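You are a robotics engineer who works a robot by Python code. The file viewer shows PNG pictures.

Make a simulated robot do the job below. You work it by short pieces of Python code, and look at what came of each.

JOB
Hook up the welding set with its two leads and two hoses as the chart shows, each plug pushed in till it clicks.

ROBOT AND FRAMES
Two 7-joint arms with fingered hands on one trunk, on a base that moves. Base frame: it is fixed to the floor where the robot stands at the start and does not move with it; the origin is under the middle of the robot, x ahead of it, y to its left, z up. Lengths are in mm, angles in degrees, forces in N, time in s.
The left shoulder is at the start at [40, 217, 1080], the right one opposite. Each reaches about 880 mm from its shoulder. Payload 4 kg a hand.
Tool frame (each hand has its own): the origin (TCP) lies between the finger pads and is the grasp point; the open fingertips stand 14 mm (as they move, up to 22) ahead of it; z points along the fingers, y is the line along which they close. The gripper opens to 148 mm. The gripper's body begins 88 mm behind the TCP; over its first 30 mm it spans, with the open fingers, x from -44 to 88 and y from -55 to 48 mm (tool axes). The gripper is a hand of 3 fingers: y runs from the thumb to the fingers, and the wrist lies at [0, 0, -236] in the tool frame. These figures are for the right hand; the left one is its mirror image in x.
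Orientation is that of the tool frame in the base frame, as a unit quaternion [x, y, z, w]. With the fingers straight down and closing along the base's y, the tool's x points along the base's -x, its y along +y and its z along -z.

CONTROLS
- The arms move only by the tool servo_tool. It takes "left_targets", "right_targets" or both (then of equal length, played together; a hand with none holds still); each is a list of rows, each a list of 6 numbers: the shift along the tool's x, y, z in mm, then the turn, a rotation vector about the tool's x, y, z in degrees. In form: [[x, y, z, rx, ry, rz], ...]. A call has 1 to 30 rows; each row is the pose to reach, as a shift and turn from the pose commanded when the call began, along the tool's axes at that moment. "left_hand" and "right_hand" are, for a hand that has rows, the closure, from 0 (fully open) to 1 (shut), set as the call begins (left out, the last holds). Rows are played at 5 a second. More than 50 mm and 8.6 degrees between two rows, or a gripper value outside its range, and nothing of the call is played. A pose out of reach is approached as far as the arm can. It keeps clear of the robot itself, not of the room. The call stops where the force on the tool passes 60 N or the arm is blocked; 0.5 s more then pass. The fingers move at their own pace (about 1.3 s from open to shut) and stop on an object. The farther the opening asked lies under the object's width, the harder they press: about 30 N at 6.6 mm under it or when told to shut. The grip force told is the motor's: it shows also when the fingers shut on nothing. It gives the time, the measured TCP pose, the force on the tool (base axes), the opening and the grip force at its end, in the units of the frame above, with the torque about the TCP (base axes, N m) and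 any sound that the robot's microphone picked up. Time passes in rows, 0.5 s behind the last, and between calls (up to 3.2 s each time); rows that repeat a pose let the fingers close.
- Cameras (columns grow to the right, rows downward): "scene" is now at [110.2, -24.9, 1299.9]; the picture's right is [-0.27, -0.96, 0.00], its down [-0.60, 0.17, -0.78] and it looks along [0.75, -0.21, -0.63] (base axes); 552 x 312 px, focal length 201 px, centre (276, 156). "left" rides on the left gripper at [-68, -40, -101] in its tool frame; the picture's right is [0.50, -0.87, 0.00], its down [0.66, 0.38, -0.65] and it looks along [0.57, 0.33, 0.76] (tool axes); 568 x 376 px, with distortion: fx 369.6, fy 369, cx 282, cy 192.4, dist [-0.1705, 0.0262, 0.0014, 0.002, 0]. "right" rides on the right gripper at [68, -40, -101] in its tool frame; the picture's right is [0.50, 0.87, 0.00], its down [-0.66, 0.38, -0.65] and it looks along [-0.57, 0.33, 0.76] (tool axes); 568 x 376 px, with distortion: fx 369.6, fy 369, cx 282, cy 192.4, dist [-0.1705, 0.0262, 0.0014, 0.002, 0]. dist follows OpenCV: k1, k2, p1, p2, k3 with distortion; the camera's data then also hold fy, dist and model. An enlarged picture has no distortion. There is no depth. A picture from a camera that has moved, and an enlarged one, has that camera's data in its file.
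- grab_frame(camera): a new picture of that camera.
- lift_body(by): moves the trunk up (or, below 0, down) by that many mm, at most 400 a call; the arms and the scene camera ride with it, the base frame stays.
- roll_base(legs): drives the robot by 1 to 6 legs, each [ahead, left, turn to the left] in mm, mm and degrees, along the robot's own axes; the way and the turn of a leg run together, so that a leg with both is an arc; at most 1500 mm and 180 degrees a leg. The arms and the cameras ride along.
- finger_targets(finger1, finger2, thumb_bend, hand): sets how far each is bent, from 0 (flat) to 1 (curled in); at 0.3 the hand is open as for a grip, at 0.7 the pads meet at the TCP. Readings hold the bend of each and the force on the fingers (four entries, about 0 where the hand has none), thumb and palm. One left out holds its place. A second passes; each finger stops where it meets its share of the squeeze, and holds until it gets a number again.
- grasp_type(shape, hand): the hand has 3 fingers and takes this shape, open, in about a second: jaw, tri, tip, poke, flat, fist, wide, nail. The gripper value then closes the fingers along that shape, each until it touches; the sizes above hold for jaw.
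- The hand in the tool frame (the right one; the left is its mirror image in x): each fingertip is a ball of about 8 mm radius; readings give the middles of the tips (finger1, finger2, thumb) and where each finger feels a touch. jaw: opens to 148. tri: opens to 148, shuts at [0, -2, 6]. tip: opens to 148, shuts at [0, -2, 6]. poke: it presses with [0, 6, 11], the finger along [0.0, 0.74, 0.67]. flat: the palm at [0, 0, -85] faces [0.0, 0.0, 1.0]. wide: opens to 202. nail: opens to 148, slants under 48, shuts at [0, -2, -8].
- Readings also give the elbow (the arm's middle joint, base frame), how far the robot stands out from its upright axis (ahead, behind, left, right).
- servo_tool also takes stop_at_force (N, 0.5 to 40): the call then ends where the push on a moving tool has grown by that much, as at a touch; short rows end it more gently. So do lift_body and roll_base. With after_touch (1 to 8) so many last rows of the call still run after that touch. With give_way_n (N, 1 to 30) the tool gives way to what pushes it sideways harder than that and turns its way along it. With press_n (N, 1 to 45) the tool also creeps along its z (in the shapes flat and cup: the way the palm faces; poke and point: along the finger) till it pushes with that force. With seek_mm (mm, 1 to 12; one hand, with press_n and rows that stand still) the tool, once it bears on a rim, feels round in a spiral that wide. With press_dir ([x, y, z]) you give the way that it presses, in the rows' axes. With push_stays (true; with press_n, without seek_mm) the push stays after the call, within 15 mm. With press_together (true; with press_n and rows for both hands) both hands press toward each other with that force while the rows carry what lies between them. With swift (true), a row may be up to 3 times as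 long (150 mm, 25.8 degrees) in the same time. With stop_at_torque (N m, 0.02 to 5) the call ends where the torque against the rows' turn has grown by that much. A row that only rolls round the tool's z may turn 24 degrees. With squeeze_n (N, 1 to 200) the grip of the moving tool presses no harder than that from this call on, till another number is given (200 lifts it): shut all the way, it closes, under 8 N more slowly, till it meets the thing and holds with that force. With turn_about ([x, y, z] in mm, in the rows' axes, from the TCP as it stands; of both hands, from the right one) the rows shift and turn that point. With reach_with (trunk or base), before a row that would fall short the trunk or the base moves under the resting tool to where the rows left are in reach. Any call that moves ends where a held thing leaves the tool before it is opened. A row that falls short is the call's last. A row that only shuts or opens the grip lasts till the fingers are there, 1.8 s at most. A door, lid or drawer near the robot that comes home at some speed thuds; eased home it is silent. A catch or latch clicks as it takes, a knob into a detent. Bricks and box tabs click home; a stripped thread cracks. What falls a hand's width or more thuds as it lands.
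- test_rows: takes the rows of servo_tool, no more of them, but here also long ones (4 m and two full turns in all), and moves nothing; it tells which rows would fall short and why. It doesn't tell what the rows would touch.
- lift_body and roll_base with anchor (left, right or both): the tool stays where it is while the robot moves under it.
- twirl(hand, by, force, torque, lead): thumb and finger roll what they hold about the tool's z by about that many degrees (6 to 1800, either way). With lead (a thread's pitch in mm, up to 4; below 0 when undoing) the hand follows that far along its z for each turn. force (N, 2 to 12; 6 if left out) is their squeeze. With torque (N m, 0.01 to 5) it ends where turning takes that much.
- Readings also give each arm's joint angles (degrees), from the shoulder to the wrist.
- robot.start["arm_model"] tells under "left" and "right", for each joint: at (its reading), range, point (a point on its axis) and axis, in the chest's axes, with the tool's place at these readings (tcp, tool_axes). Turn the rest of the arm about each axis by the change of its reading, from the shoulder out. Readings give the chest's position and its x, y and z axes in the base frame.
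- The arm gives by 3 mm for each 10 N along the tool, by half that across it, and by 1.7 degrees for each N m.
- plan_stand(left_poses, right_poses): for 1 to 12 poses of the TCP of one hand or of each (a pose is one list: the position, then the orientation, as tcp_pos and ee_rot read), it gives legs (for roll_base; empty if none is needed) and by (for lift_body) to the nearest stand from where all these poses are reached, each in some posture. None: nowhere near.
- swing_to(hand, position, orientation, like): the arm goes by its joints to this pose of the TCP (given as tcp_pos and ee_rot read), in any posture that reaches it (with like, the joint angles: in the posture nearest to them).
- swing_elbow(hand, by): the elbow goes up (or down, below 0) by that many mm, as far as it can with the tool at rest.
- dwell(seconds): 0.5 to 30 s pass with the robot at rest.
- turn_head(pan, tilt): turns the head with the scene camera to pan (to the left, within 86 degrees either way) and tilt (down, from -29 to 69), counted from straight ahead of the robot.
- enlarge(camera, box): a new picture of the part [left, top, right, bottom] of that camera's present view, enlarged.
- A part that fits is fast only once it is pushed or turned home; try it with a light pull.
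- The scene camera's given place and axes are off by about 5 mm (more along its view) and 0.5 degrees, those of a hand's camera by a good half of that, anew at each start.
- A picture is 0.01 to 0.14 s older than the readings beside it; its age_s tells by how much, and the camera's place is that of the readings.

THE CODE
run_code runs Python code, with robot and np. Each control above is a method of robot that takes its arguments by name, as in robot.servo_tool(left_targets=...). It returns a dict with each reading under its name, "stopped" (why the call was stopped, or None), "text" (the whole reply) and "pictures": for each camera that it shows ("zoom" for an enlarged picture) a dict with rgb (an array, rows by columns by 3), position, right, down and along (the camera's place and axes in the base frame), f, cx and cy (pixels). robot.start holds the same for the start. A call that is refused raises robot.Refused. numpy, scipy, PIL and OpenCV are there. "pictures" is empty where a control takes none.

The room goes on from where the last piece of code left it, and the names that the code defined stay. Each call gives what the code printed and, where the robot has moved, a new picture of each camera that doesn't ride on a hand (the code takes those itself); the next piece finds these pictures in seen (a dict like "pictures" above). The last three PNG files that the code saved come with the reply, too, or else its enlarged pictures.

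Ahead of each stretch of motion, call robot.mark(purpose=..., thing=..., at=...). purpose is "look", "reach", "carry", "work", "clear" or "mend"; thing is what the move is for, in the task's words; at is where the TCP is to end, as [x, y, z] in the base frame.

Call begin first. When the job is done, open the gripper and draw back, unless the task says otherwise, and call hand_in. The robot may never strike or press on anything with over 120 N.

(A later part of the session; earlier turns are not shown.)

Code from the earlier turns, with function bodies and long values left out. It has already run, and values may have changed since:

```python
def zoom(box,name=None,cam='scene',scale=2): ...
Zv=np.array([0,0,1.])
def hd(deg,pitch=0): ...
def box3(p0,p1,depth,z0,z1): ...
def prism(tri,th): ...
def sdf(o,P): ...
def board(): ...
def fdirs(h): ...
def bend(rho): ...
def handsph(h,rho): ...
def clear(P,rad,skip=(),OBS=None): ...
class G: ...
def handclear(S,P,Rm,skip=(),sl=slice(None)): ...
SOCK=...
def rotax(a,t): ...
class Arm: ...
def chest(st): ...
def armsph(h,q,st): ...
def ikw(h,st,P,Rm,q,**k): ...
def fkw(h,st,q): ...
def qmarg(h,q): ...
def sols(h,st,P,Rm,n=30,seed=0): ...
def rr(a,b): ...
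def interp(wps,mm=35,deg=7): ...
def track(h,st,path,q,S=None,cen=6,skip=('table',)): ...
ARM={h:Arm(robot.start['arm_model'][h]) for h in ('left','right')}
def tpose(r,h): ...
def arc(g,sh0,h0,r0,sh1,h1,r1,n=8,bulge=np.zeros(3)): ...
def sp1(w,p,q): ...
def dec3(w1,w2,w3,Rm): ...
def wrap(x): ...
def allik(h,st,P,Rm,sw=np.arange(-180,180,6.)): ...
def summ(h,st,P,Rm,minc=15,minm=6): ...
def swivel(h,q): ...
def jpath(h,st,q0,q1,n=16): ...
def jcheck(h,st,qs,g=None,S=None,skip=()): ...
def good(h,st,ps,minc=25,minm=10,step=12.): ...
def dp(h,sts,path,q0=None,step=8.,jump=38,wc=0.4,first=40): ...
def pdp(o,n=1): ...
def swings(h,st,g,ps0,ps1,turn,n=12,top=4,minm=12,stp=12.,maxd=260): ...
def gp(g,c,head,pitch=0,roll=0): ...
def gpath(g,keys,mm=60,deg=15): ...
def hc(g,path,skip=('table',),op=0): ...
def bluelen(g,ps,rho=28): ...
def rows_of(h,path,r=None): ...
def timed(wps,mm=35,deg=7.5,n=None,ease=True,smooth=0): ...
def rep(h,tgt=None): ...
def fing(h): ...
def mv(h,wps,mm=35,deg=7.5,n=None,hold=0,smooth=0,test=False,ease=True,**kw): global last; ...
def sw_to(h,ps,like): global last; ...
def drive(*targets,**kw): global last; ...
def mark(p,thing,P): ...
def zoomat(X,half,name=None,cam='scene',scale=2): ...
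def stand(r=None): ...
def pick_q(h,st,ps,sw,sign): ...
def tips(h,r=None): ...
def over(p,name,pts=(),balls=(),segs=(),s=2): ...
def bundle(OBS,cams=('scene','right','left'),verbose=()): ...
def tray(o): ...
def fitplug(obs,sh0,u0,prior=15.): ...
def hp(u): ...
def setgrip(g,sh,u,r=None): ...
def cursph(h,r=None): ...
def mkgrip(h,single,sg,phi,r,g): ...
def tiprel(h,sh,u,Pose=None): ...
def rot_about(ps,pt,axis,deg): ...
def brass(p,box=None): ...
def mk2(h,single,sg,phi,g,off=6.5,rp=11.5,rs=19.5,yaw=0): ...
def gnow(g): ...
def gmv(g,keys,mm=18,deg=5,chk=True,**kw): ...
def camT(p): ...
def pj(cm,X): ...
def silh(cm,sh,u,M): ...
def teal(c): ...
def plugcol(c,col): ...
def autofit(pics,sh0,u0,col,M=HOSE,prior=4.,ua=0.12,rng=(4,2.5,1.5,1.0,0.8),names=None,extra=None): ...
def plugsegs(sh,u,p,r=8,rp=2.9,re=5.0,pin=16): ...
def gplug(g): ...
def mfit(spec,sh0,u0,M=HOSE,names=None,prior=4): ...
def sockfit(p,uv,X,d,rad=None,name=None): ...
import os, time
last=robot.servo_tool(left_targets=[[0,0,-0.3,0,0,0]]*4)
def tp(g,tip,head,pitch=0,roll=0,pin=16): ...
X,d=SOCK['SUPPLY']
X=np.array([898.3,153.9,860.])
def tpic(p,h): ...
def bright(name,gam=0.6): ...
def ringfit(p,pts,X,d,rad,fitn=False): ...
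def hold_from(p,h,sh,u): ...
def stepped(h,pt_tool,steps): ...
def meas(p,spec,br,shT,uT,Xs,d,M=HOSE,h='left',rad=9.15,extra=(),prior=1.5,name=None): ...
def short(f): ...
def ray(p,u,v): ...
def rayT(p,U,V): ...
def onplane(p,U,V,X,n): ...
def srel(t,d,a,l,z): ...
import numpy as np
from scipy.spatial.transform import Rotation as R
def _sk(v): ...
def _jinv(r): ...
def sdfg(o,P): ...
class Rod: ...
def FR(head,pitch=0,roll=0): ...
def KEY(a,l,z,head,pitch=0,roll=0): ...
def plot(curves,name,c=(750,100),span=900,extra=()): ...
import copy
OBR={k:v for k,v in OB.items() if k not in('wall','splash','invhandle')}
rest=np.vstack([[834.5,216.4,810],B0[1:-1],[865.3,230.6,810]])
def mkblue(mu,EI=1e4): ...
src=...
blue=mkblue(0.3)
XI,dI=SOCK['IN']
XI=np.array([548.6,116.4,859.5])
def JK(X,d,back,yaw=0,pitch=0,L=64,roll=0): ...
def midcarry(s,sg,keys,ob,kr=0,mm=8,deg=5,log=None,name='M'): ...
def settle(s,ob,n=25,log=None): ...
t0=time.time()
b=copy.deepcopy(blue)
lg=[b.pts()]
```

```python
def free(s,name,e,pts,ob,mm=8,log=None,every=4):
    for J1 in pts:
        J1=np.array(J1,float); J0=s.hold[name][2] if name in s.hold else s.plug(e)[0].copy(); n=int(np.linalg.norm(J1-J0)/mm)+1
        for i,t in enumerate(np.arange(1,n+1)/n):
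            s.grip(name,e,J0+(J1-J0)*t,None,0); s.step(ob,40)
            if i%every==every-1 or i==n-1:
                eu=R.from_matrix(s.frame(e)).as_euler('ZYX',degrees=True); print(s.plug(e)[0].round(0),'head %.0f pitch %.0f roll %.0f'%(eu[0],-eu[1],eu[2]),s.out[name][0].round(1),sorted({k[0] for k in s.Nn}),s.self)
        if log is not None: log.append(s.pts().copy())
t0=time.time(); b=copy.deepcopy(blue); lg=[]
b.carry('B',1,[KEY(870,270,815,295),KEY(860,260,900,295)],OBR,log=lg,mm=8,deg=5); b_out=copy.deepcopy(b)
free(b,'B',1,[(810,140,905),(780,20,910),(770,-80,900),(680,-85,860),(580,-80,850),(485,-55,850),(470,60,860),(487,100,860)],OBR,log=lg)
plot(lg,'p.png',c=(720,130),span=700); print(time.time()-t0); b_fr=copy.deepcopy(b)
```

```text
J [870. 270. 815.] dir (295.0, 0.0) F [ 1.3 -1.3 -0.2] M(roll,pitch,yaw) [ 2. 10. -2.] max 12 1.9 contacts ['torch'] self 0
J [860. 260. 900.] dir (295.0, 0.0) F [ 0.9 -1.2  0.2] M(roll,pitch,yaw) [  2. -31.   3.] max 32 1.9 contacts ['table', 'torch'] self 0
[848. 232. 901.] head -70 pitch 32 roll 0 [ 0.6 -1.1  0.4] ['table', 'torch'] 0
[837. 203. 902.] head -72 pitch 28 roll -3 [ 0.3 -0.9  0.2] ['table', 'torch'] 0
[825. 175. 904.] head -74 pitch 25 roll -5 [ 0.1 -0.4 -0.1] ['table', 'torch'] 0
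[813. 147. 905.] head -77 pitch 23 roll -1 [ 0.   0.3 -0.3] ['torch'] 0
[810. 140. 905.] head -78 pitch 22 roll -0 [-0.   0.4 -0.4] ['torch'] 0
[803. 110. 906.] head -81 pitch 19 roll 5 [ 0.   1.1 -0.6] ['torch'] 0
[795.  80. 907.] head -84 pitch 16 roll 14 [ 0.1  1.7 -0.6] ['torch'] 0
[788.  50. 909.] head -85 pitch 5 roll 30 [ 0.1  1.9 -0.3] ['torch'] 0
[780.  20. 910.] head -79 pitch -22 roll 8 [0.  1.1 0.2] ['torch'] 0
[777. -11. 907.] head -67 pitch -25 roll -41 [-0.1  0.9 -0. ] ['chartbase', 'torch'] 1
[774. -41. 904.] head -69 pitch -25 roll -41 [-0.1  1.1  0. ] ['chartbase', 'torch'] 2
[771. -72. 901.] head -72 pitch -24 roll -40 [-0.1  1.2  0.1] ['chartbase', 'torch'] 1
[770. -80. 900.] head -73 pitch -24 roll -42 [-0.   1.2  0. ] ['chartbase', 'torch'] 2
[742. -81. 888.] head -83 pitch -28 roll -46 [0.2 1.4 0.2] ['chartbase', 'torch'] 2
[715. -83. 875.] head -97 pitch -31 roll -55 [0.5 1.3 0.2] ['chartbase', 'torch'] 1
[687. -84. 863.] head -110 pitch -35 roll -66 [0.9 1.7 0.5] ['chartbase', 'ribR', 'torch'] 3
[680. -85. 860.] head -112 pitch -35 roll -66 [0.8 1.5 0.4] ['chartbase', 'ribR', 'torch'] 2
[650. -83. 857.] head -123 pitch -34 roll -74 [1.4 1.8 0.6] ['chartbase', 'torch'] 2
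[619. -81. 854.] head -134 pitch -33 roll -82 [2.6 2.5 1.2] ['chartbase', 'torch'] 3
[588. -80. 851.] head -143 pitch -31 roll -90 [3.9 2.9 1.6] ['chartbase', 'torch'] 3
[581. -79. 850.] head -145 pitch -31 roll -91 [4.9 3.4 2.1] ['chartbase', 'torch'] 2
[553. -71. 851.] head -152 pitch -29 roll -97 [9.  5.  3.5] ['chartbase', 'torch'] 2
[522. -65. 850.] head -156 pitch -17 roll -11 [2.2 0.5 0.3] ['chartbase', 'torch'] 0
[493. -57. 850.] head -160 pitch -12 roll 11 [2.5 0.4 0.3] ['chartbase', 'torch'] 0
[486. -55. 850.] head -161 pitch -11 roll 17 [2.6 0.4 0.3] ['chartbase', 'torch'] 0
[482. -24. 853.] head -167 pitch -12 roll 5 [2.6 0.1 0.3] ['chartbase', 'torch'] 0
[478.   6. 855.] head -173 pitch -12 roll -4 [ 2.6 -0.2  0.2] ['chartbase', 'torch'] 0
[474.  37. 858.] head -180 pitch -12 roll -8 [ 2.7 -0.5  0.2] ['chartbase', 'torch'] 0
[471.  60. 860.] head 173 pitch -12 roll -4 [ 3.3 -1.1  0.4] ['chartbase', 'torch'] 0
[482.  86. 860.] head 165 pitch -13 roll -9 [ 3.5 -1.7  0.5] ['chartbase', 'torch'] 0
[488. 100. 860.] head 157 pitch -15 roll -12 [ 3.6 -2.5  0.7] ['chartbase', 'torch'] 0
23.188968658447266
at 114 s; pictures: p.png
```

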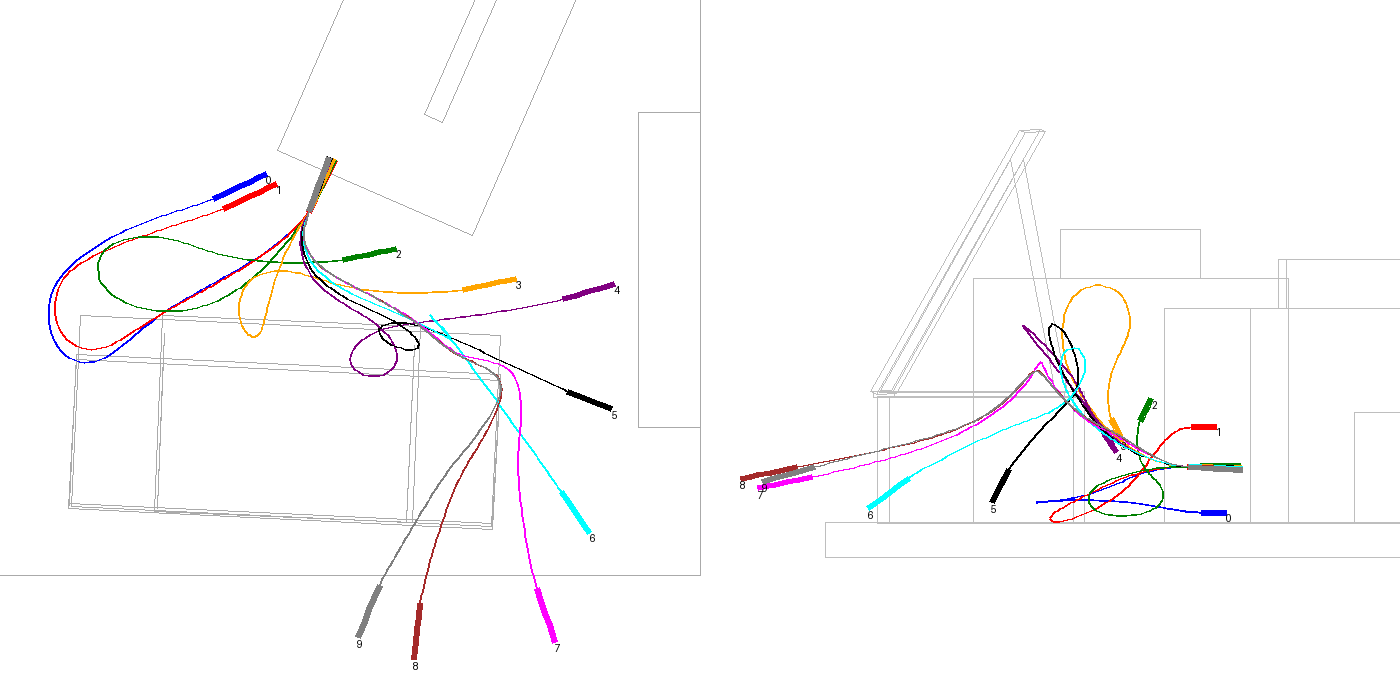

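```python
def newblue(mu=0.3): return Rod(rest[:-2].tolist()+[[848,259,810],rest[-1].tolist()],300.7,310,mu=mu)
def place(s,e,J,F):
    Q=F@s.frame(e).T; J0=s.plug(e)[0]; s.p0=np.array(J,float)+Q@(s.p0-J0); s.R=Q@s.R; s.N={}
t0=time.time(); b=newblue(); b.skip={'cooler':[0],'torch':[-1]}; lg=[]
place(b,1,*JK(XI,dI,-16)); b.grip('B',1,*JK(XI,dI,-16),kr=20000); settle(b,OBR,10,lg)
b.carry('A',0,[KEY(490,-50,870,20),KEY(600,-80,880,30),KEY(740,-70,900,45),KEY(780,20,905,60),KEY(810,110,880,45),JK(X,d,4,35),JK(X,d,4,20),JK(X,d,0,10),JK(X,d,-16,0)],OBR,log=lg,mm=8,deg=5)
b_fin=copy.deepcopy(b); plot(lg,'p.png',c=(600,100),span=750); print(time.time()-t0,b.out)
b.grip('A',0,*JK(X,d,-16),kr=20000); lg=[b.pts()]; b.hold['B']=b.hold['B'][:4]+(3000,)
b.carry('B',1,[JK(XI,dI,0,0),JK(XI,dI,3,15),JK(XI,dI,3,25),JK(XI,dI,3,40),JK(XI,dI,3,60),KEY(490,20,865,70),KEY(500,-55,870,90),KEY(600,-80,880,90),KEY(700,-80,890,80)],OBR,log=lg,mm=8,deg=5)
plot(lg,'p2.png',c=(650,50),span=600)
```

```text
settled: ends [(array([490.,  85., 818.]), (347.7, -13.3)), (array([501., 119., 859.]), (357.3, 0.0))] {'B': (array([-0. ,  0. , -0.3]), array([ -4., -17.,  -0.]))} ['table', 'torch'] 0
J [490. -50. 870.] dir (20.0, 0.0) F [ 0.1  0.7 -0.3] M(roll,pitch,yaw) [  1. -24. -98.] max 152 3.0 contacts [] self 0
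J [600. -80. 880.] dir (30.0, 0.0) F [-0.6  0.8 -0.4] M(roll,pitch,yaw) [   2.  -24. -106.] max 109 1.1 contacts [] self 0
J [740. -70. 900.] dir (45.0, 0.0) F [-1.5  0.8 -0.5] M(roll,pitch,yaw) [   2.  -25. -139.] max 142 1.8 contacts [] self 0
J [780.  20. 905.] dir (60.0, 0.0) F [-1.9  0.2 -0.5] M(roll,pitch,yaw) [   1.  -20. -141.] max 142 2.0 contacts [] self 0
J [810. 110. 880.] dir (45.0, 0.0) F [-1.6 -1.1 -0.5] M(roll,pitch,yaw) [  4. -24. -35.] max 136 2.1 contacts ['torch'] self 0
J [832. 143. 860.] dir (11.3, 0.0) F [-1.3 -3.4 -0.4] M(roll,pitch,yaw) [  3. -13. 152.] max 155 3.9 contacts ['table', 'torch'] self 0
J [831. 160. 860.] dir (356.3, 0.0) F [-0.6 -4.  -0.5] M(roll,pitch,yaw) [  3. -20. 234.] max 238 4.2 contacts ['table', 'torch'] self 0
J [836. 169. 860.] dir (346.3, 0.0) F [-1.7 -5.7 -0.8] M(roll,pitch,yaw) [  3. -27. 300.] max 304 6.2 contacts ['table', 'torch'] self 0
J [854. 173. 860.] dir (336.3, 0.0) F [-3.2 -6.4 -0.9] M(roll,pitch,yaw) [  4. -30. 332.] max 336 7.4 contacts ['table', 'torch'] self 0
11.123867750167847 {'B': (array([3.734, 0.438, 0.272]), array([ -37.234, -184.916,  346.336])), 'A': (array([-3.169, -6.408, -0.927]), array([ -8.81 , -29.231, 331.859]))}
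J [485. 119. 860.] dir (357.3, 0.0) F [4.4 0.3 0.3] M(roll,pitch,yaw) [ -30. -209.  377.] max 432 4.4 contacts ['torch'] self 0
J [483. 103. 860.] dir (12.3, 0.0) F [ 3.7  0.8 -0.1] M(roll,pitch,yaw) [ -19. -116.  383.] max 422 4.2 contacts ['torch'] self 0
J [486.  92. 860.] dir (22.3, 0.0) F [ 3.1  1.  -0.1] M(roll,pitch,yaw) [-15. -86. 360.] max 390 3.6 contacts ['torch'] self 0
J [495.  78. 860.] dir (37.3, 0.0) F [ 2.3  1.2 -0.2] M(roll,pitch,yaw) [-13. -62. 321.] max 352 3.0 contacts ['torch'] self 0
J [511.  63. 860.] dir (57.3, 0.0) F [ 1.3  1.3 -0.2] M(roll,pitch,yaw) [-11. -44. 258.] max 309 2.4 contacts ['torch'] self 0
J [490.  20. 865.] dir (70.0, 0.0) F [ 1.5  1.6 -0.3] M(roll,pitch,yaw) [-12. -49. 285.] max 290 2.2 contacts ['torch'] self 0
J [500. -55. 870.] dir (90.0, 0.0) F [ 1.   2.  -0.2] M(roll,pitch,yaw) [-12. -44. 285.] max 289 2.2 contacts ['torch'] self 0
J [600. -80. 880.] dir (90.0, 0.0) F [-0.   1.7 -0.1] M(roll,pitch,yaw) [-17. -86. 224.] max 281 2.1 contacts ['table'] self 0
J [700. -80. 890.] dir (80.0, 0.0) F [-1.   1.6  0.5] M(roll,pitch,yaw) [ -6. -91. 151.] max 237 1.9 contacts ['cooler', 'table'] self 0
at 114 s; pictures: p.png, p2.png
```

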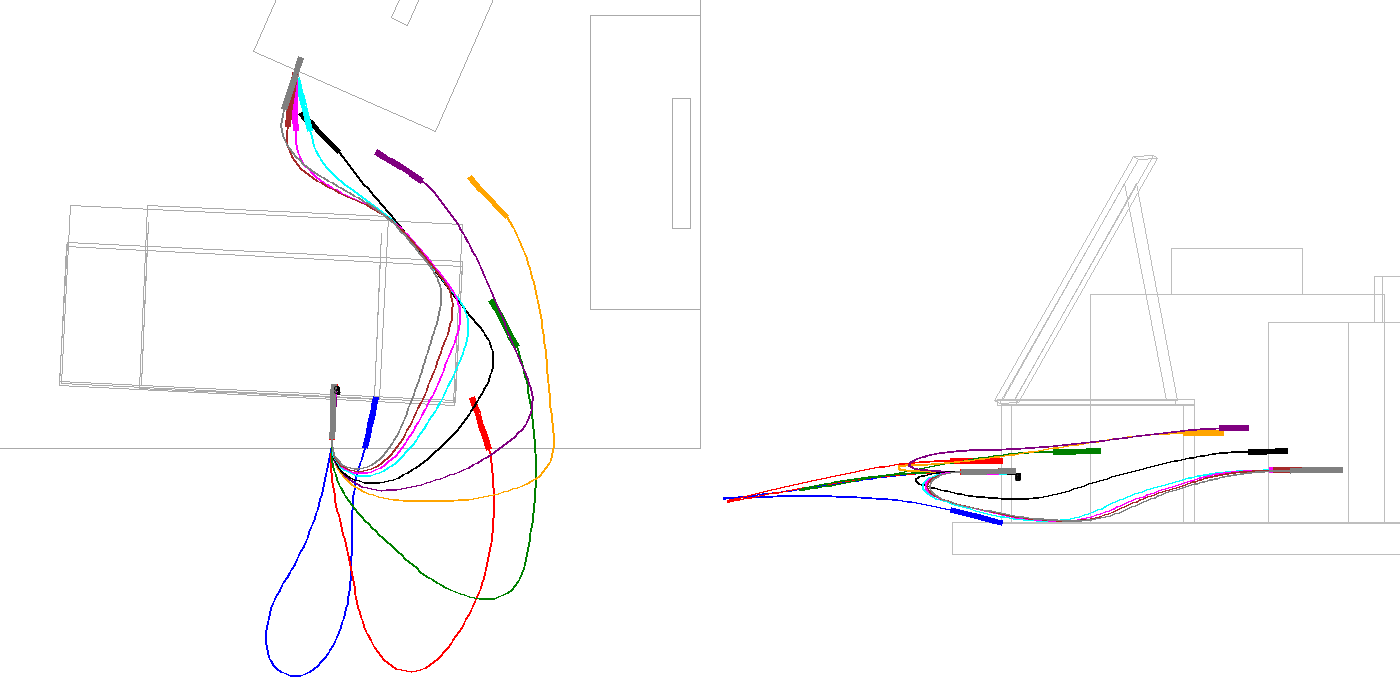

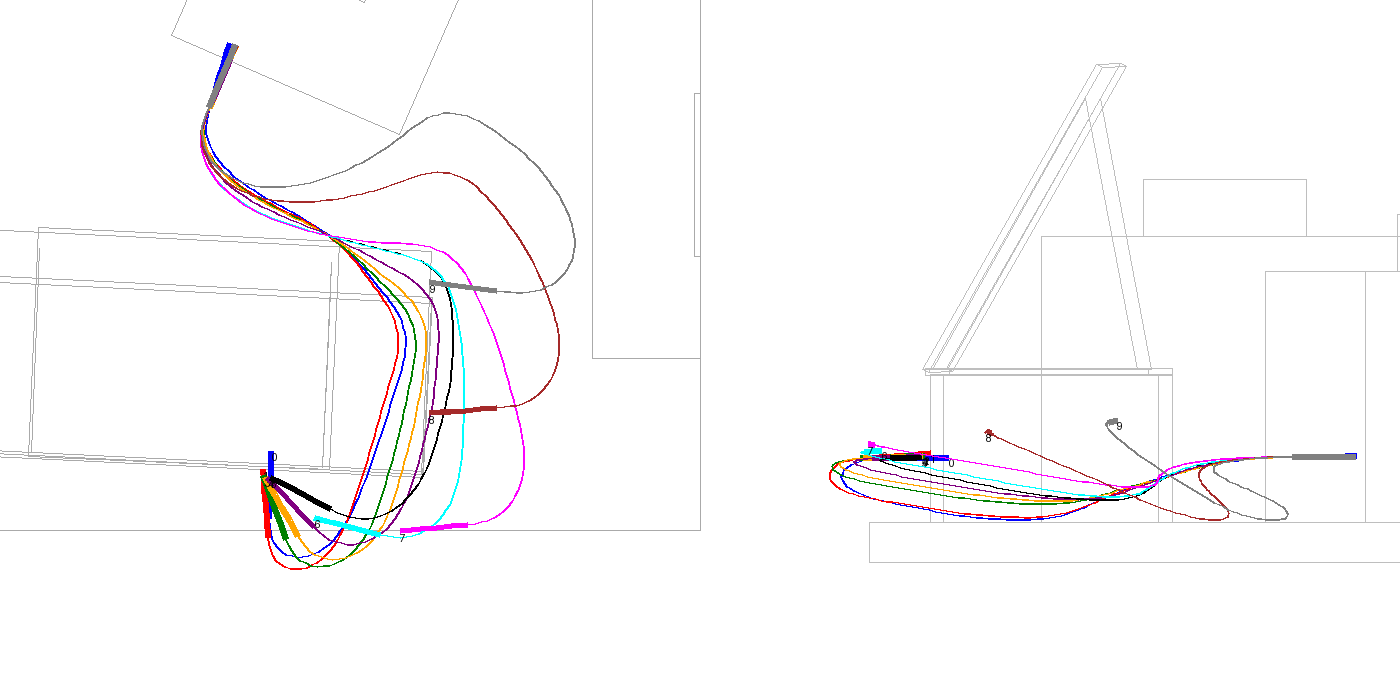

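```python
t0=time.time(); b=copy.deepcopy(b_out); lg=[]
b.carry('B',1,[KEY(900,260,1080,300,35),KEY(930,180,1230,320,45),KEY(940,100,1230,60,45)],OBR,log=lg,mm=10,deg=6); b_hi=copy.deepcopy(b)
res={}
for nm,keys in dict(a=[KEY(940,60,1210,110,50),KEY(920,40,1170,150,50),KEY(860,20,1100,150,45),KEY(790,-30,1000,130,30),KEY(740,-75,920,110,15)],
                    b=[KEY(930,-20,1180,90,60),KEY(900,-90,1100,100,65),KEY(850,-100,1000,100,60),KEY(780,-90,930,100,35),KEY(700,-80,890,95,15)]).items():
    b=copy.deepcopy(b_hi); lg=[]; print(nm); b.carry('B',1,keys,OBR,log=lg,mm=10,deg=6); plot(lg,'p%s.png'%nm,c=(800,50),span=650); res[nm]=b
print(time.time()-t0)
```

```text
J [ 900.  260. 1080.] dir (300.0, 35.0) F [-0.3 -0.2 -0.8] M(roll,pitch,yaw) [ -4. -48.  53.] max 83 1.4 contacts ['torch'] self 0
J [ 930.  180. 1230.] dir (320.0, 45.0) F [-0.6  0.2 -1.5] M(roll,pitch,yaw) [ 13. -28.  45.] max 69 1.6 contacts [] self 0
J [ 940.  100. 1230.] dir (60.0, 45.0) F [-0.7  0.7 -1.2] M(roll,pitch,yaw) [  2. -76. -77.] max 108 1.6 contacts [] self 0
a
J [ 940.   60. 1210.] dir (110.0, 50.0) F [-0.9  0.7 -0.9] M(roll,pitch,yaw) [ -14. -132.  -70.] max 150 1.6 contacts [] self 0
J [ 920.   40. 1170.] dir (150.0, 50.0) F [-0.9  0.6 -0.5] M(roll,pitch,yaw) [ -26. -153.  -29.] max 158 1.4 contacts [] self 0
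J [ 860.   20. 1100.] dir (150.0, 45.0) F [-0.8  0.5 -0.4] M(roll,pitch,yaw) [ -27. -144.  -30.] max 157 1.2 contacts [] self 0
J [ 790.  -30. 1000.] dir (130.0, 30.0) F [0.1 0.8 1.2] M(roll,pitch,yaw) [ -28. -119.  -31.] max 155 1.5 contacts ['table', 'torch'] self 0
J [740. -75. 920.] dir (110.0, 15.0) F [0.9 0.3 2.1] M(roll,pitch,yaw) [ -19. -117.  -37.] max 124 2.3 contacts ['chartbase', 'table', 'torch'] self 0
b
J [ 930.  -20. 1180.] dir (90.0, 60.0) F [-0.8  1.  -0.9] M(roll,pitch,yaw) [  -5. -118.  -77.] max 141 1.6 contacts [] self 0
J [ 900.  -90. 1100.] dir (100.0, 65.0) F [-0.8  1.1 -0.6] M(roll,pitch,yaw) [ -10. -142.  -57.] max 153 1.5 contacts [] self 0
J [ 850. -100. 1000.] dir (100.0, 60.0) F [-0.5  1.1  0. ] M(roll,pitch,yaw) [ -18. -153.  -62.] max 166 1.4 contacts ['table'] self 0
J [780. -90. 930.] dir (100.0, 35.0) F [0.9 0.5 1.4] M(roll,pitch,yaw) [ -26. -132.  -80.] max 175 1.7 contacts ['table', 'torch'] self 0
J [700. -80. 890.] dir (95.0, 15.0) F [ 1.1 -0.2  2. ] M(roll,pitch,yaw) [ -21. -106.  -43.] max 151 2.3 contacts ['table', 'torch'] self 0
23.207014083862305
at 114 s; pictures: pa.png, pb.png
```

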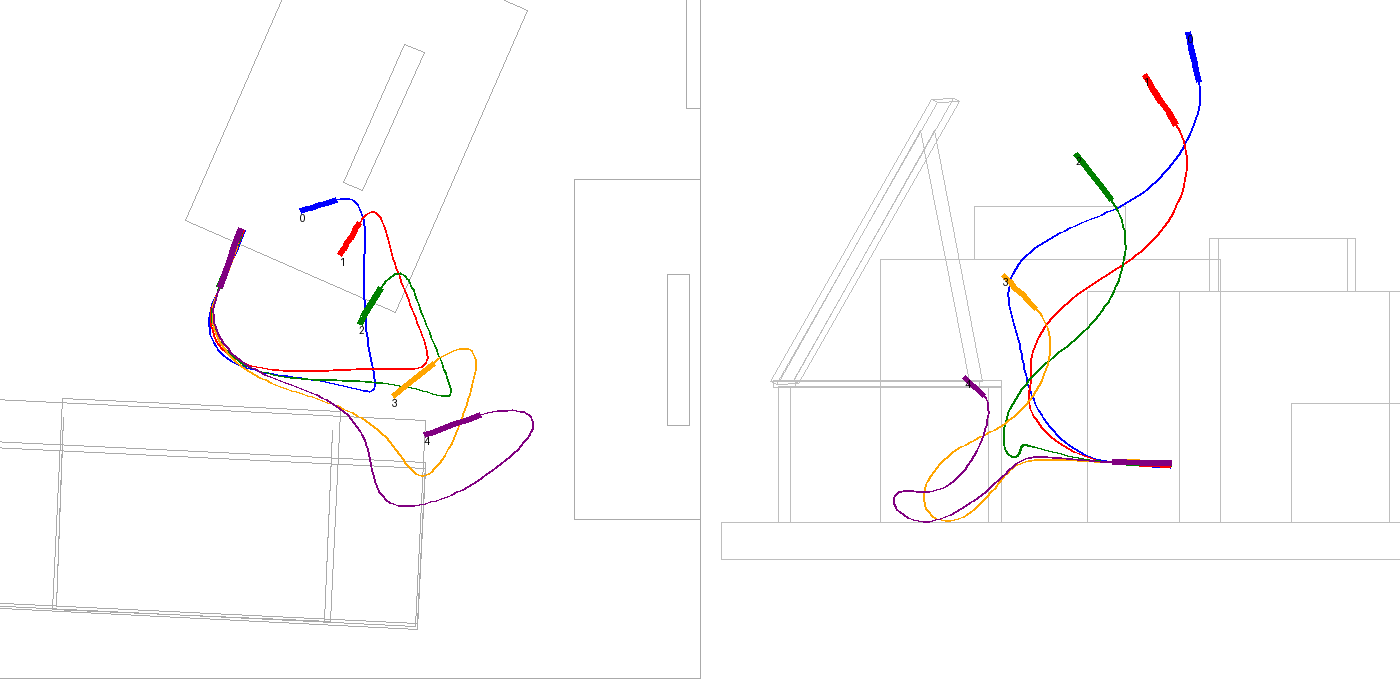

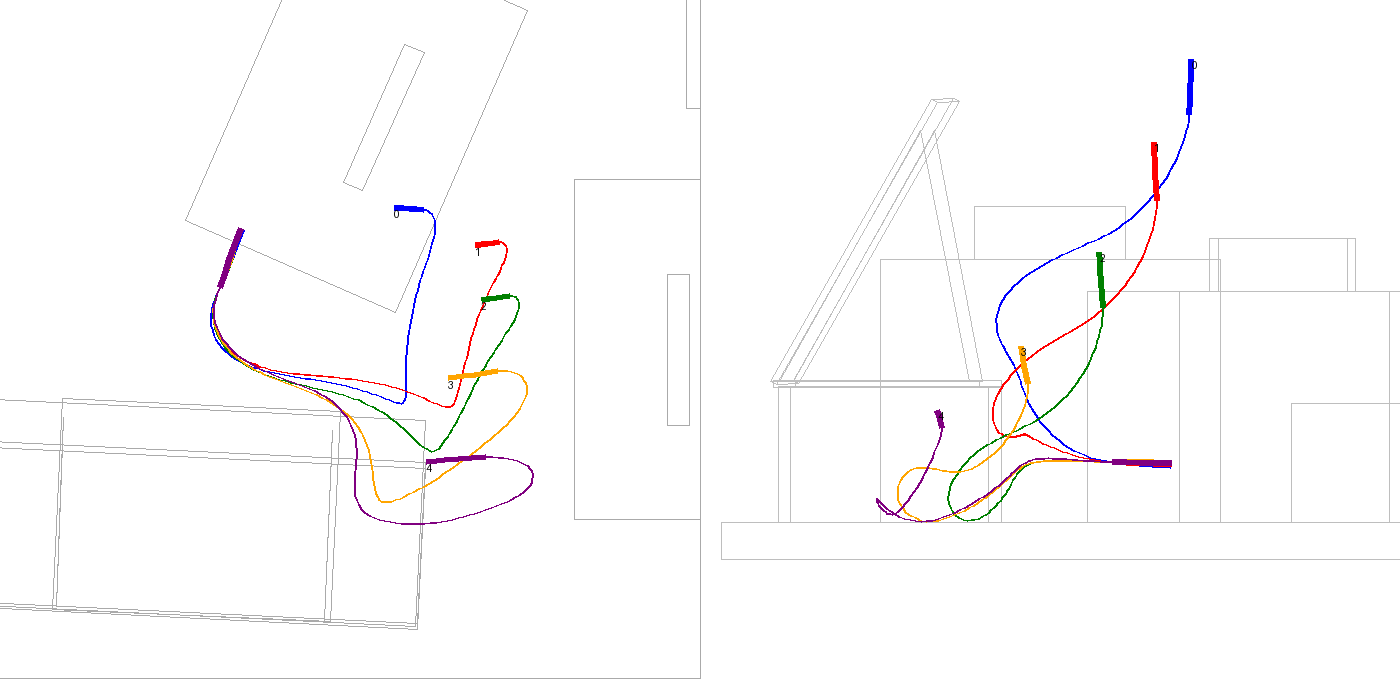

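```python
t0=time.time(); nL=np.array([0.402,0.916,0]); C0=np.array([921,202,0.])
for mu in (0.3,0.7):
    b=copy.deepcopy(blue); b.mu=mu; lg=[b.pts()]; sg=b.n-8; P0=b.nodes()[sg]
    midcarry(b,sg,[(P0+[15,70,8],Zv*10),(P0+[55,125,10],Zv*22),(P0+[75,125,3],Zv*8)],OBR,kr=600,log=lg,mm=6,deg=3)
    del b.hold['M']; settle(b,OBR,40,log=lg); print('junction from wall',(b.plug(1)[0]-C0)@nL,(b.plug(1)[0]-C0)@d)
    plot(lg,'p%d.png'%(mu*10),c=(850,280),span=500)
print(time.time()-t0)
```

```text
[842.977 326.517 818.796] tan (283.4, -1.3) F [ 0.3 -1.1 -0.1] M [-1. 10. 26.] 28 1.2 B [873. 217. 813.] (293.6, -4.0) ['cooler', 'table', 'torch'] 0
[882.977 381.517 820.796] tan (311.6, -1.5) F [-0.2 -1.2 -0.1] M [-4. 12. 90.] 91 1.5 B [967. 306. 814.] (330.3, -4.9) ['table', 'torch'] 0
[902.977 381.517 813.796] tan (318.4, -0.9) F [-0.5 -1.   0. ] M [-4.  5. 78.] 90 1.2 B [995. 316. 811.] (336.7, -1.5) ['table'] 0
settled: ends [(array([855., 173., 860.]), (334.3, 0.7)), (array([948., 207., 810.]), (327.1, -0.2))] {'A': (array([ 0.8,  0.1, -0.3]), array([ -16.,  -32., -105.]))} ['cooler', 'table', 'torch'] 0
junction from wall 15.54058674616636 22.843977471582985
[842.977 326.517 818.796] tan (283.4, -0.8) F [ 0.4 -1.2 -0.1] M [ 3.  5. 26.] 27 1.4 B [873. 217. 813.] (293.6, -4.2) ['cooler', 'table', 'torch'] 0
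[882.977 381.517 820.796] tan (311.5, -1.1) F [-0.2 -1.2 -0.1] M [-3.  8. 89.] 90 1.6 B [967. 306. 814.] (329.7, -5.1) ['table', 'torch'] 0
[902.977 381.517 813.796] tan (318.0, -0.9) F [-0.5 -1.1  0. ] M [-4.  6. 74.] 88 1.2 B [994. 314. 811.] (334.6, -1.5) ['table'] 0
settled: ends [(array([855., 173., 860.]), (334.3, 0.7)), (array([951., 210., 810.]), (328.1, -0.1))] {'A': (array([ 0.8,  0.1, -0.4]), array([ -16.,  -35., -105.]))} ['table', 'torch'] 0
junction from wall 19.70378935884181 24.64279581797801
15.740330219268799
at 114 s; pictures: p3.png, p7.png
```

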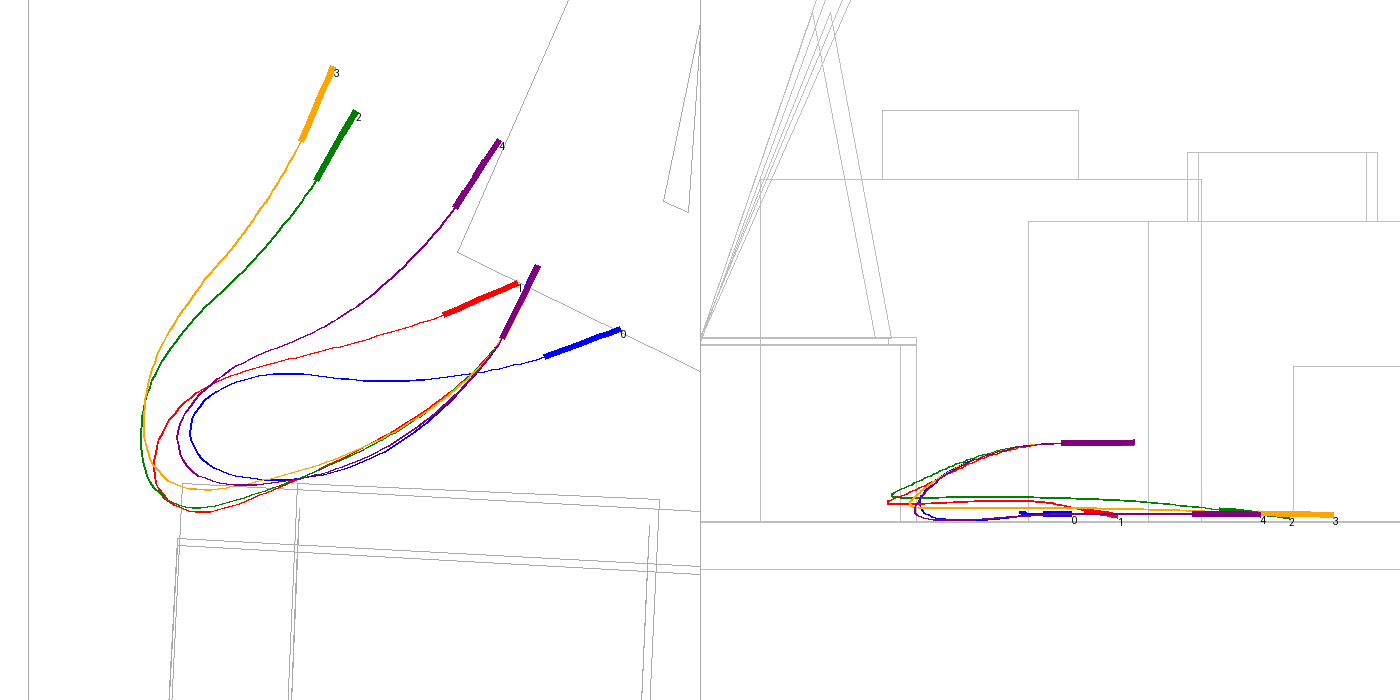

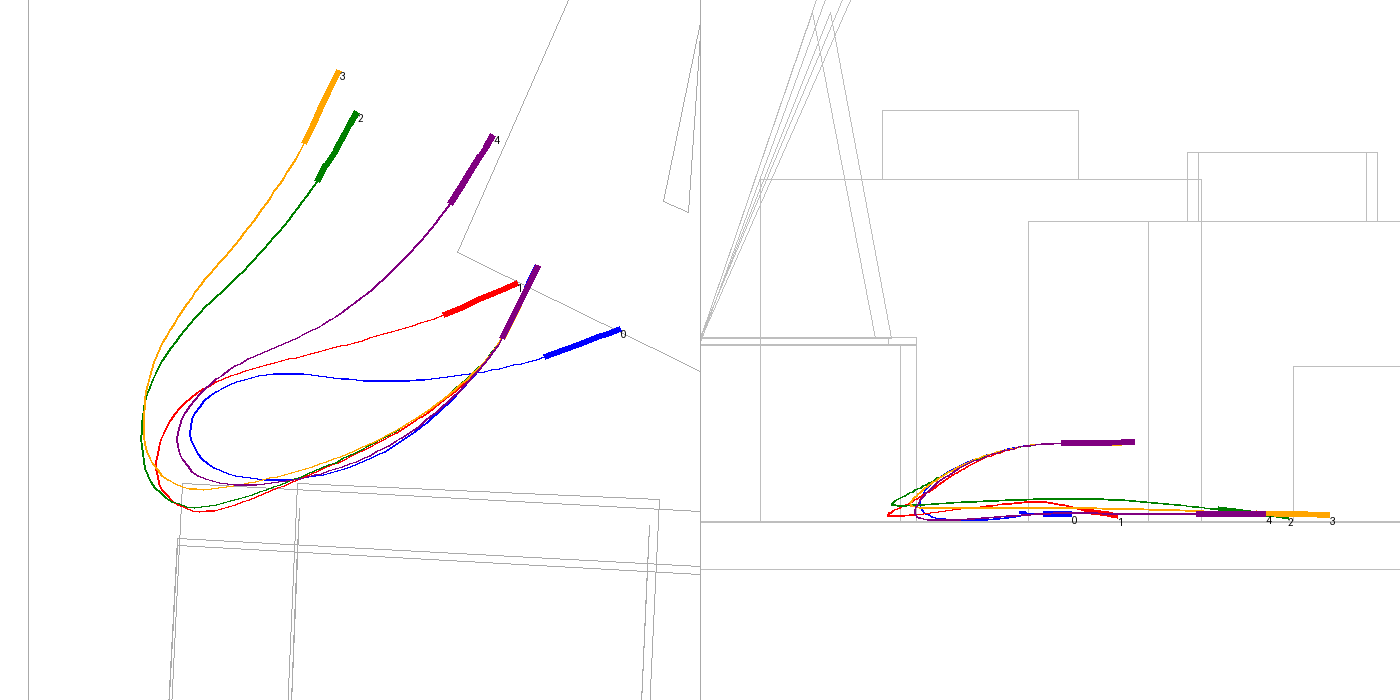

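```python
print(os.cpu_count()); a_=ARM['left']; print(a_.rng, np.linalg.norm(a_.pt[3]-a_.pt[1]),np.linalg.norm(a_.pt[5]-a_.pt[3]),a_.pt[1])
gL=mk2('left','thumb_bend',1,3,49,off=4.5,rp=9,rs=15,yaw=7); gR=mk2('right','thumb_bend',-1,3,49,off=4.5,rp=9,rs=15,yaw=7)
print(gL.sh,gL.u,gR.sh,gR.u)
def jp(g,key):
    J,F=key; Rm=F@g.frame().T; return J+F[:,0]*48-Rm@g.sh,Rm
def best(h,st,ps,step=8.):
    b_=(-99,)
    for s,q,m in allik(h,st,*ps,sw=np.arange(-40,150,step)):
        S,W=armsph(h,q,st); c=clear(S[:,:3],S[:,3]); v=min(m,c[0]*.5)
        if v>b_[0]: b_=(round(v,1),int(s),q.round(0),c)
    return b_
for h,g in (('right',gR),('left',gL)):
    ps=jp(g,JK(X,d,0,15)); print(h,handclear(g.sph(),*ps))
    for hh in ((0,30,60,80) if h=='right' else (0,-30,-60,-80)):
        row=[]
        for l_ in range(-500,501,125):
            row.append(max(best(h,(200,l_,hh,z),ps)[0] for z in (1230,1330)))
        print(hh,row)
print([k for k in robot.start.keys()]); print(robot.start['text'][:1500])
```

```text
2
[[ -66.  170.]
 [ -23.  147.]
 [-147.  147.]
 [   2.  144.]
 [-164.  164.]
 [-164.  164.]
 [-172.  172.]] 366.4791672114528 279.35864046060937 [ 36.  217.3   0.8]
[ 48.568 -10.472  10.545] [ 0.991 -0.122  0.052] [-48.568 -10.472  10.545] [-0.991 -0.122  0.052]
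right (26.2, 'cooler', 22)
0 [-99, -99, -99, -99, -99, -99, -13.4, -13.4, -13.3]
30 [-99, -99, -99, -99, -2.8, 6.7, 5.7, 1.8, -9.2]
60 [-99, -99, -99, 20.0, 19.9, 19.9, 18.5, 9.4, -3.8]
80 [-99, -99, 19.9, 21.4, 29.2, 27.8, 11.3, 3.2, -9.3]
left (17.6, 'cooler', 23)
0 [-99, -99, -13.5, -13.6, -13.3, -13.4, -99, -99, -99]
-30 [-99, -13.4, -8.4, -7.0, 1.9, 6.1, 0.1, -16.6, -99]
-60 [-99, -3.8, 5.4, -0.2, 11.8, 16.4, 17.3, 16.5, -6.5]
-80 [-99, -99, 2.9, 9.2, 6.3, 15.0, 26.8, 22.8, 15.0]
['stopped', 'text', 'time_s', 'left_tcp_pos', 'left_ee_rot', 'left_contact_force', 'left_torque', 'left_grip_width', 'left_grip_force', 'left_shape', 'left_bend', 'left_finger forces', 'left_fingertips', 'left_joint angles', 'left_elbow', 'right_tcp_pos', 'right_ee_rot', 'right_contact_force', 'right_torque', 'right_grip_width', 'right_grip_force', 'right_shape', 'right_bend', 'right_finger forces', 'right_fingertips', 'right_joint angles', 'right_elbow', 'trunk travel left (down, up)', 'robot x, y, heading', 'stands out', 'chest position', 'chest axes', 'head pan, tilt', 'pictures', 'arm_model']
time_s: 0.0
left_tcp_pos: [489.4, 107.3, 1187.1]
left_ee_rot: [0.0, 1.0, 0.001, -0.001]
left_contact_force: [0.6, 0.7, 0.1]
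left_torque: [0.03, -0.05, -0.04]
left_grip_width: 148.0
left_grip_force: 0.0
left_shape: jaw
left_bend: [0.3, 0.3, 0.3]
left_finger forces: [0.1, 0.0, 0.0, 0.0, 0.0, 0.0]
left_fingertips: [[-70.8, 41.2, 6.0], [71.3, 40.9, 6.2], [0.6, -82.2, 6.9]]
left_joint angles: [135.8, 16.4, -106.6, 66.4, -98.7, 133.8, -90.3]
left_elbow: [295.1, 294.3, 1329.0]
right_tcp_pos: [365.4, -268.8, 1236.4]
right_ee_rot: [0.0, 1.0, 0.0, 0.001]
right_contact_force: [-0.7, -0.5, 0.3]
right_torque: [0.03, 0.01, 0.01]
right_grip_width: 147.9
right_grip_force: 0.1
right_shape: jaw
right_bend: [0.3, 0.3, 0.3]
right_finger forces: [0.0, 0.0, 0.0, 0.0, 0.0, 0.0]
right_fingertips: [[71.4, 41.0, 6.1], [-70.6, 40.9, 6.7], [0.2, -81.7, 5.6]]
right_joint angles: [-12.8, 146.5, 43.0, 87.5, -81.5, 130.3, 76.9]
right_elbow: [134.7, -399.3, 1384.0]
trunk travel left (down, up): [-250.0, 256.0]
robot x, y, heading: [-0.4, -1.3, 0.2]
stands out: [584.0, 276.0, 369.0, 484.0]
chest position: [3.3, -0.8, 1080.4]
chest axes: [[1.0, 0.0, -0.0037], [0.0, 1.0, 0.0007], [0.0037, -0.0007, 1.0]]
head pan, tilt: [-15.7, 38.7]
at 114 s; pictures: none, as the robot has not moved
```

```python
mark('look','grip on the blue hose plug',tpose(last,'left')[0])
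pin_=np.array([0,-4.5,6.])
mv('left',stepped('left',pin_,[(d*3.2,-Zv*12)]),n=3,hold=1); fing('left')
mv('left',stepped('left',pin_,[(d*0,-Zv*10)]),n=3,hold=1,stop_at_torque=0.4); fing('left')
LK13=zoom([230,110,450,256],'z.png','left'); bright('z.png')
```

```text
left stop None t 115.2 P [848.7 172.8 866.4] F [ 2.   0.6 -0.8] T [-0.04 -0.08  0.13] q [  84.   15.  -87.   60.  117. -108.   43.] sw 86 elbow [1023.  402. 1117.] err [-2.9  1.5 -1.1] 0.52
  >> left_touch: [-, -, [1.9, -9.6, 6.0]]
  >> left joints allow a turn about the tool's z of: [220.0, -140.0]
left tips [[-2.6, 3.6, 5.7], [6.0, 4.8, 0.8], [0.1, -14.0, 4.6]] bend [0.71, 0.72, 0.65] ff [0.0, 0.0, 0.0, 0.1, 13.1, 0.0] w 10.7 gf 30.2
left stop None t 116.2 P [847.9 173.8 867.1] F [ 3.   2.4 -0.4] T [-0.02 -0.04  0.22] q [  83.   15.  -85.   61.  116. -109.   34.] sw 84 elbow [1022.  400. 1112.] err [-0.2  0.5  0.7] 0.33
  >> left_touch: [-, -, [2.0, -10.8, 6.3]]
  >> left joints allow a turn about the tool's z of: [210.0, -150.0]
left tips [[-2.2, 3.2, 5.5], [5.6, 3.8, 1.0], [0.1, -14.0, 4.6]] bend [0.72, 0.72, 0.65] ff [0.1, 0.1, 0.0, 0.0, 17.2, 0.1] w 10.8 gf 29.8
at 116 s; pictures: scene, z.png
```

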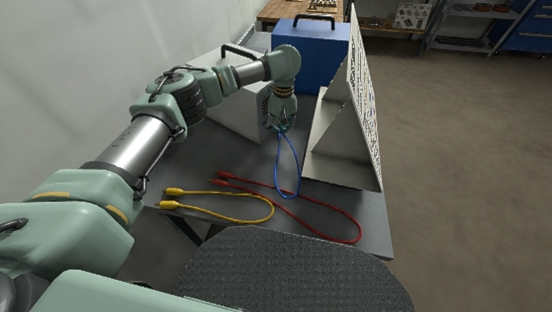

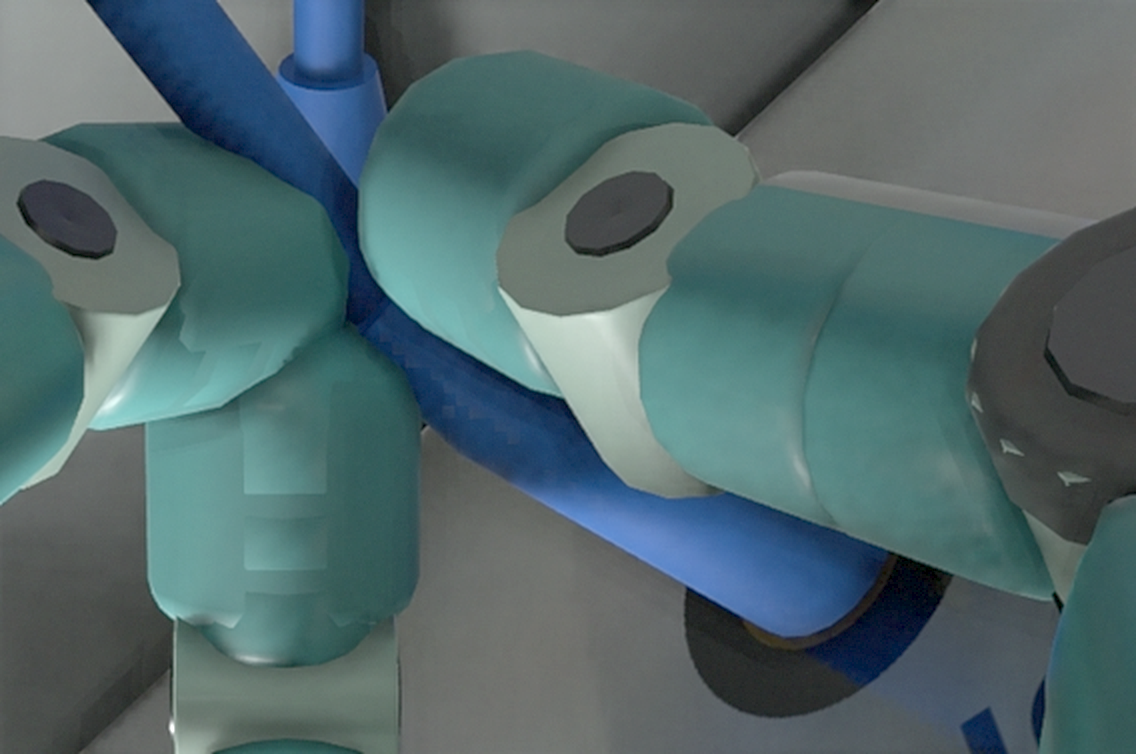

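```python
t0=time.time()
def run_rev(first,over_,roll0=0,rollB=0,nm='p.png'):
    b=newblue(); e0,e1=(0,1) if first=='A' else (1,0); b.skip={'torch':[-e0],'cooler':[-e1]}; lg=[]
    place(b,e0,*JK(XI,dI,-16,roll=roll0)); b.grip('I',e0,*JK(XI,dI,-16,roll=roll0),kr=20000); settle(b,OBR,10,lg); print('roll',R.from_matrix(b.frame(e1)).as_euler('ZYX',degrees=True))
    ks=[KEY(440,150,900,0,0,rollB),KEY(440,80,900,0,0,rollB)] if over_==1 else [KEY(440,150,815,0,0,rollB),KEY(440,80,815,0,0,rollB)] if over_==-1 else []
    ks+=[KEY(470,-50,870,20,0,rollB),KEY(600,-80,880,30,0,rollB),KEY(740,-70,900,45,0,rollB),KEY(780,20,905,60,0,rollB),KEY(810,110,880,45,0,rollB),JK(X,d,4,35,roll=rollB),JK(X,d,4,20,roll=rollB),JK(X,d,-16,0,roll=rollB)]
    b.carry('S',e1,ks,OBR,log=lg,mm=10,deg=6); plot(lg,nm,c=(560,100),span=800); return b
r1=run_rev('A',1,nm='p1.png'); r2=run_rev('A',-1,nm='p2.png'); print(time.time()-t0)
```

```text
settled: ends [(array([501., 119., 859.]), (357.3, 0.1)), (array([501., 176., 819.]), (15.9, -13.9))] {'I': (array([-0.1,  0. , -0.3]), array([ -6., -18.,   4.]))} ['table', 'torch'] 0
roll [ 15.928  13.876 -14.523]
J [440. 150. 900.] dir (0.0, 0.0) F [ 1.   0.1 -0. ] M(roll,pitch,yaw) [ -4. -51.  18.] max 79 2.0 contacts [] self 0
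J [440.  80. 900.] dir (0.0, 0.0) F [ 1.  -0.   0.1] M(roll,pitch,yaw) [  2. -50. -44.] max 66 1.1 contacts [] self 0
J [470. -50. 870.] dir (20.0, 0.0) F [ 0.4  0.9 -0.3] M(roll,pitch,yaw) [   1.  -22. -127.] max 129 1.0 contacts [] self 0
J [600. -80. 880.] dir (30.0, 0.0) F [-0.9  1.  -0.2] M(roll,pitch,yaw) [  16.  -15. -106.] max 126 1.4 contacts [] self 0
J [740. -70. 900.] dir (45.0, 0.0) F [-1.6  0.8 -0. ] M(roll,pitch,yaw) [  45.  -14. -122.] max 131 1.8 contacts [] self 0
J [780.  20. 905.] dir (60.0, 0.0) F [-1.8  0.3  0.1] M(roll,pitch,yaw) [  48.   -1. -121.] max 133 1.8 contacts ['chartbase'] self 0
J [810. 110. 880.] dir (45.0, 0.0) F [-1.3 -2.   0.1] M(roll,pitch,yaw) [62.  8. 30.] max 117 2.5 contacts ['chartbase', 'torch'] self 0
J [832. 143. 860.] dir (11.3, 0.0) F [-1.4 -4.8  0.8] M(roll,pitch,yaw) [ 88.  78. 222.] max 253 5.6 contacts ['chartbase', 'torch'] self 0
J [831. 160. 860.] dir (356.3, 0.0) F [-0.2 -4.8  0.4] M(roll,pitch,yaw) [103. 104. 291.] max 328 5.1 contacts ['torch'] self 0
J [854. 173. 860.] dir (336.3, 0.0) F [-1.5 -5.   0.3] M(roll,pitch,yaw) [126. 135. 317.] max 384 6.7 contacts ['torch'] self 0
settled: ends [(array([501., 119., 859.]), (357.3, 0.1)), (array([501., 176., 819.]), (15.9, -13.9))] {'I': (array([-0.1,  0. , -0.3]), array([ -6., -18.,   4.]))} ['table', 'torch'] 0
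roll [ 15.928  13.876 -14.523]
J [440. 150. 815.] dir (0.0, 0.0) F [ 1.2  0.3 -0.3] M(roll,pitch,yaw) [-2. 22. 22.] max 63 1.3 contacts [] self 0
J [440.  80. 815.] dir (0.0, 0.0) F [ 1.4 -0.2 -0.6] M(roll,pitch,yaw) [ -8.  26. -54.] max 60 1.6 contacts [] self 0
J [470. -50. 870.] dir (20.0, 0.0) F [ 0.4  0.9 -0.4] M(roll,pitch,yaw) [ -12.  -23. -130.] max 132 1.5 contacts [] self 2
J [600. -80. 880.] dir (30.0, 0.0) F [-0.9  1.1 -0.5] M(roll,pitch,yaw) [ -11.  -23. -113.] max 129 1.5 contacts [] self 1
J [740. -70. 900.] dir (45.0, 0.0) F [-1.6  0.9 -1. ] M(roll,pitch,yaw) [ -56.  -31. -130.] max 145 2.1 contacts [] self 0
J [780.  20. 905.] dir (60.0, 0.0) F [-1.9  0.3 -1.1] M(roll,pitch,yaw) [ -60.  -35. -124.] max 144 2.2 contacts ['table'] self 0
J [810. 110. 880.] dir (45.0, 0.0) F [-0.4 -1.4 -0.6] M(roll,pitch,yaw) [-68. -25.  28.] max 134 2.8 contacts ['table', 'torch'] self 0
J [832. 143. 860.] dir (11.3, 0.0) F [-0.2 -3.5 -0.1] M(roll,pitch,yaw) [-86. -35. 215.] max 235 6.6 contacts ['table', 'torch'] self 0
J [831. 160. 860.] dir (356.3, 0.0) F [ 0.3 -4.1 -0.2] M(roll,pitch,yaw) [-103.  -80.  286.] max 317 4.3 contacts ['table', 'torch'] self 0
J [854. 173. 860.] dir (336.3, 0.0) F [-1.7 -5.2 -0.7] M(roll,pitch,yaw) [-127. -133.  322.] max 384 6.8 contacts ['torch'] self 0
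30.753625631332397
at 116 s; pictures: p1.png, p2.png
```

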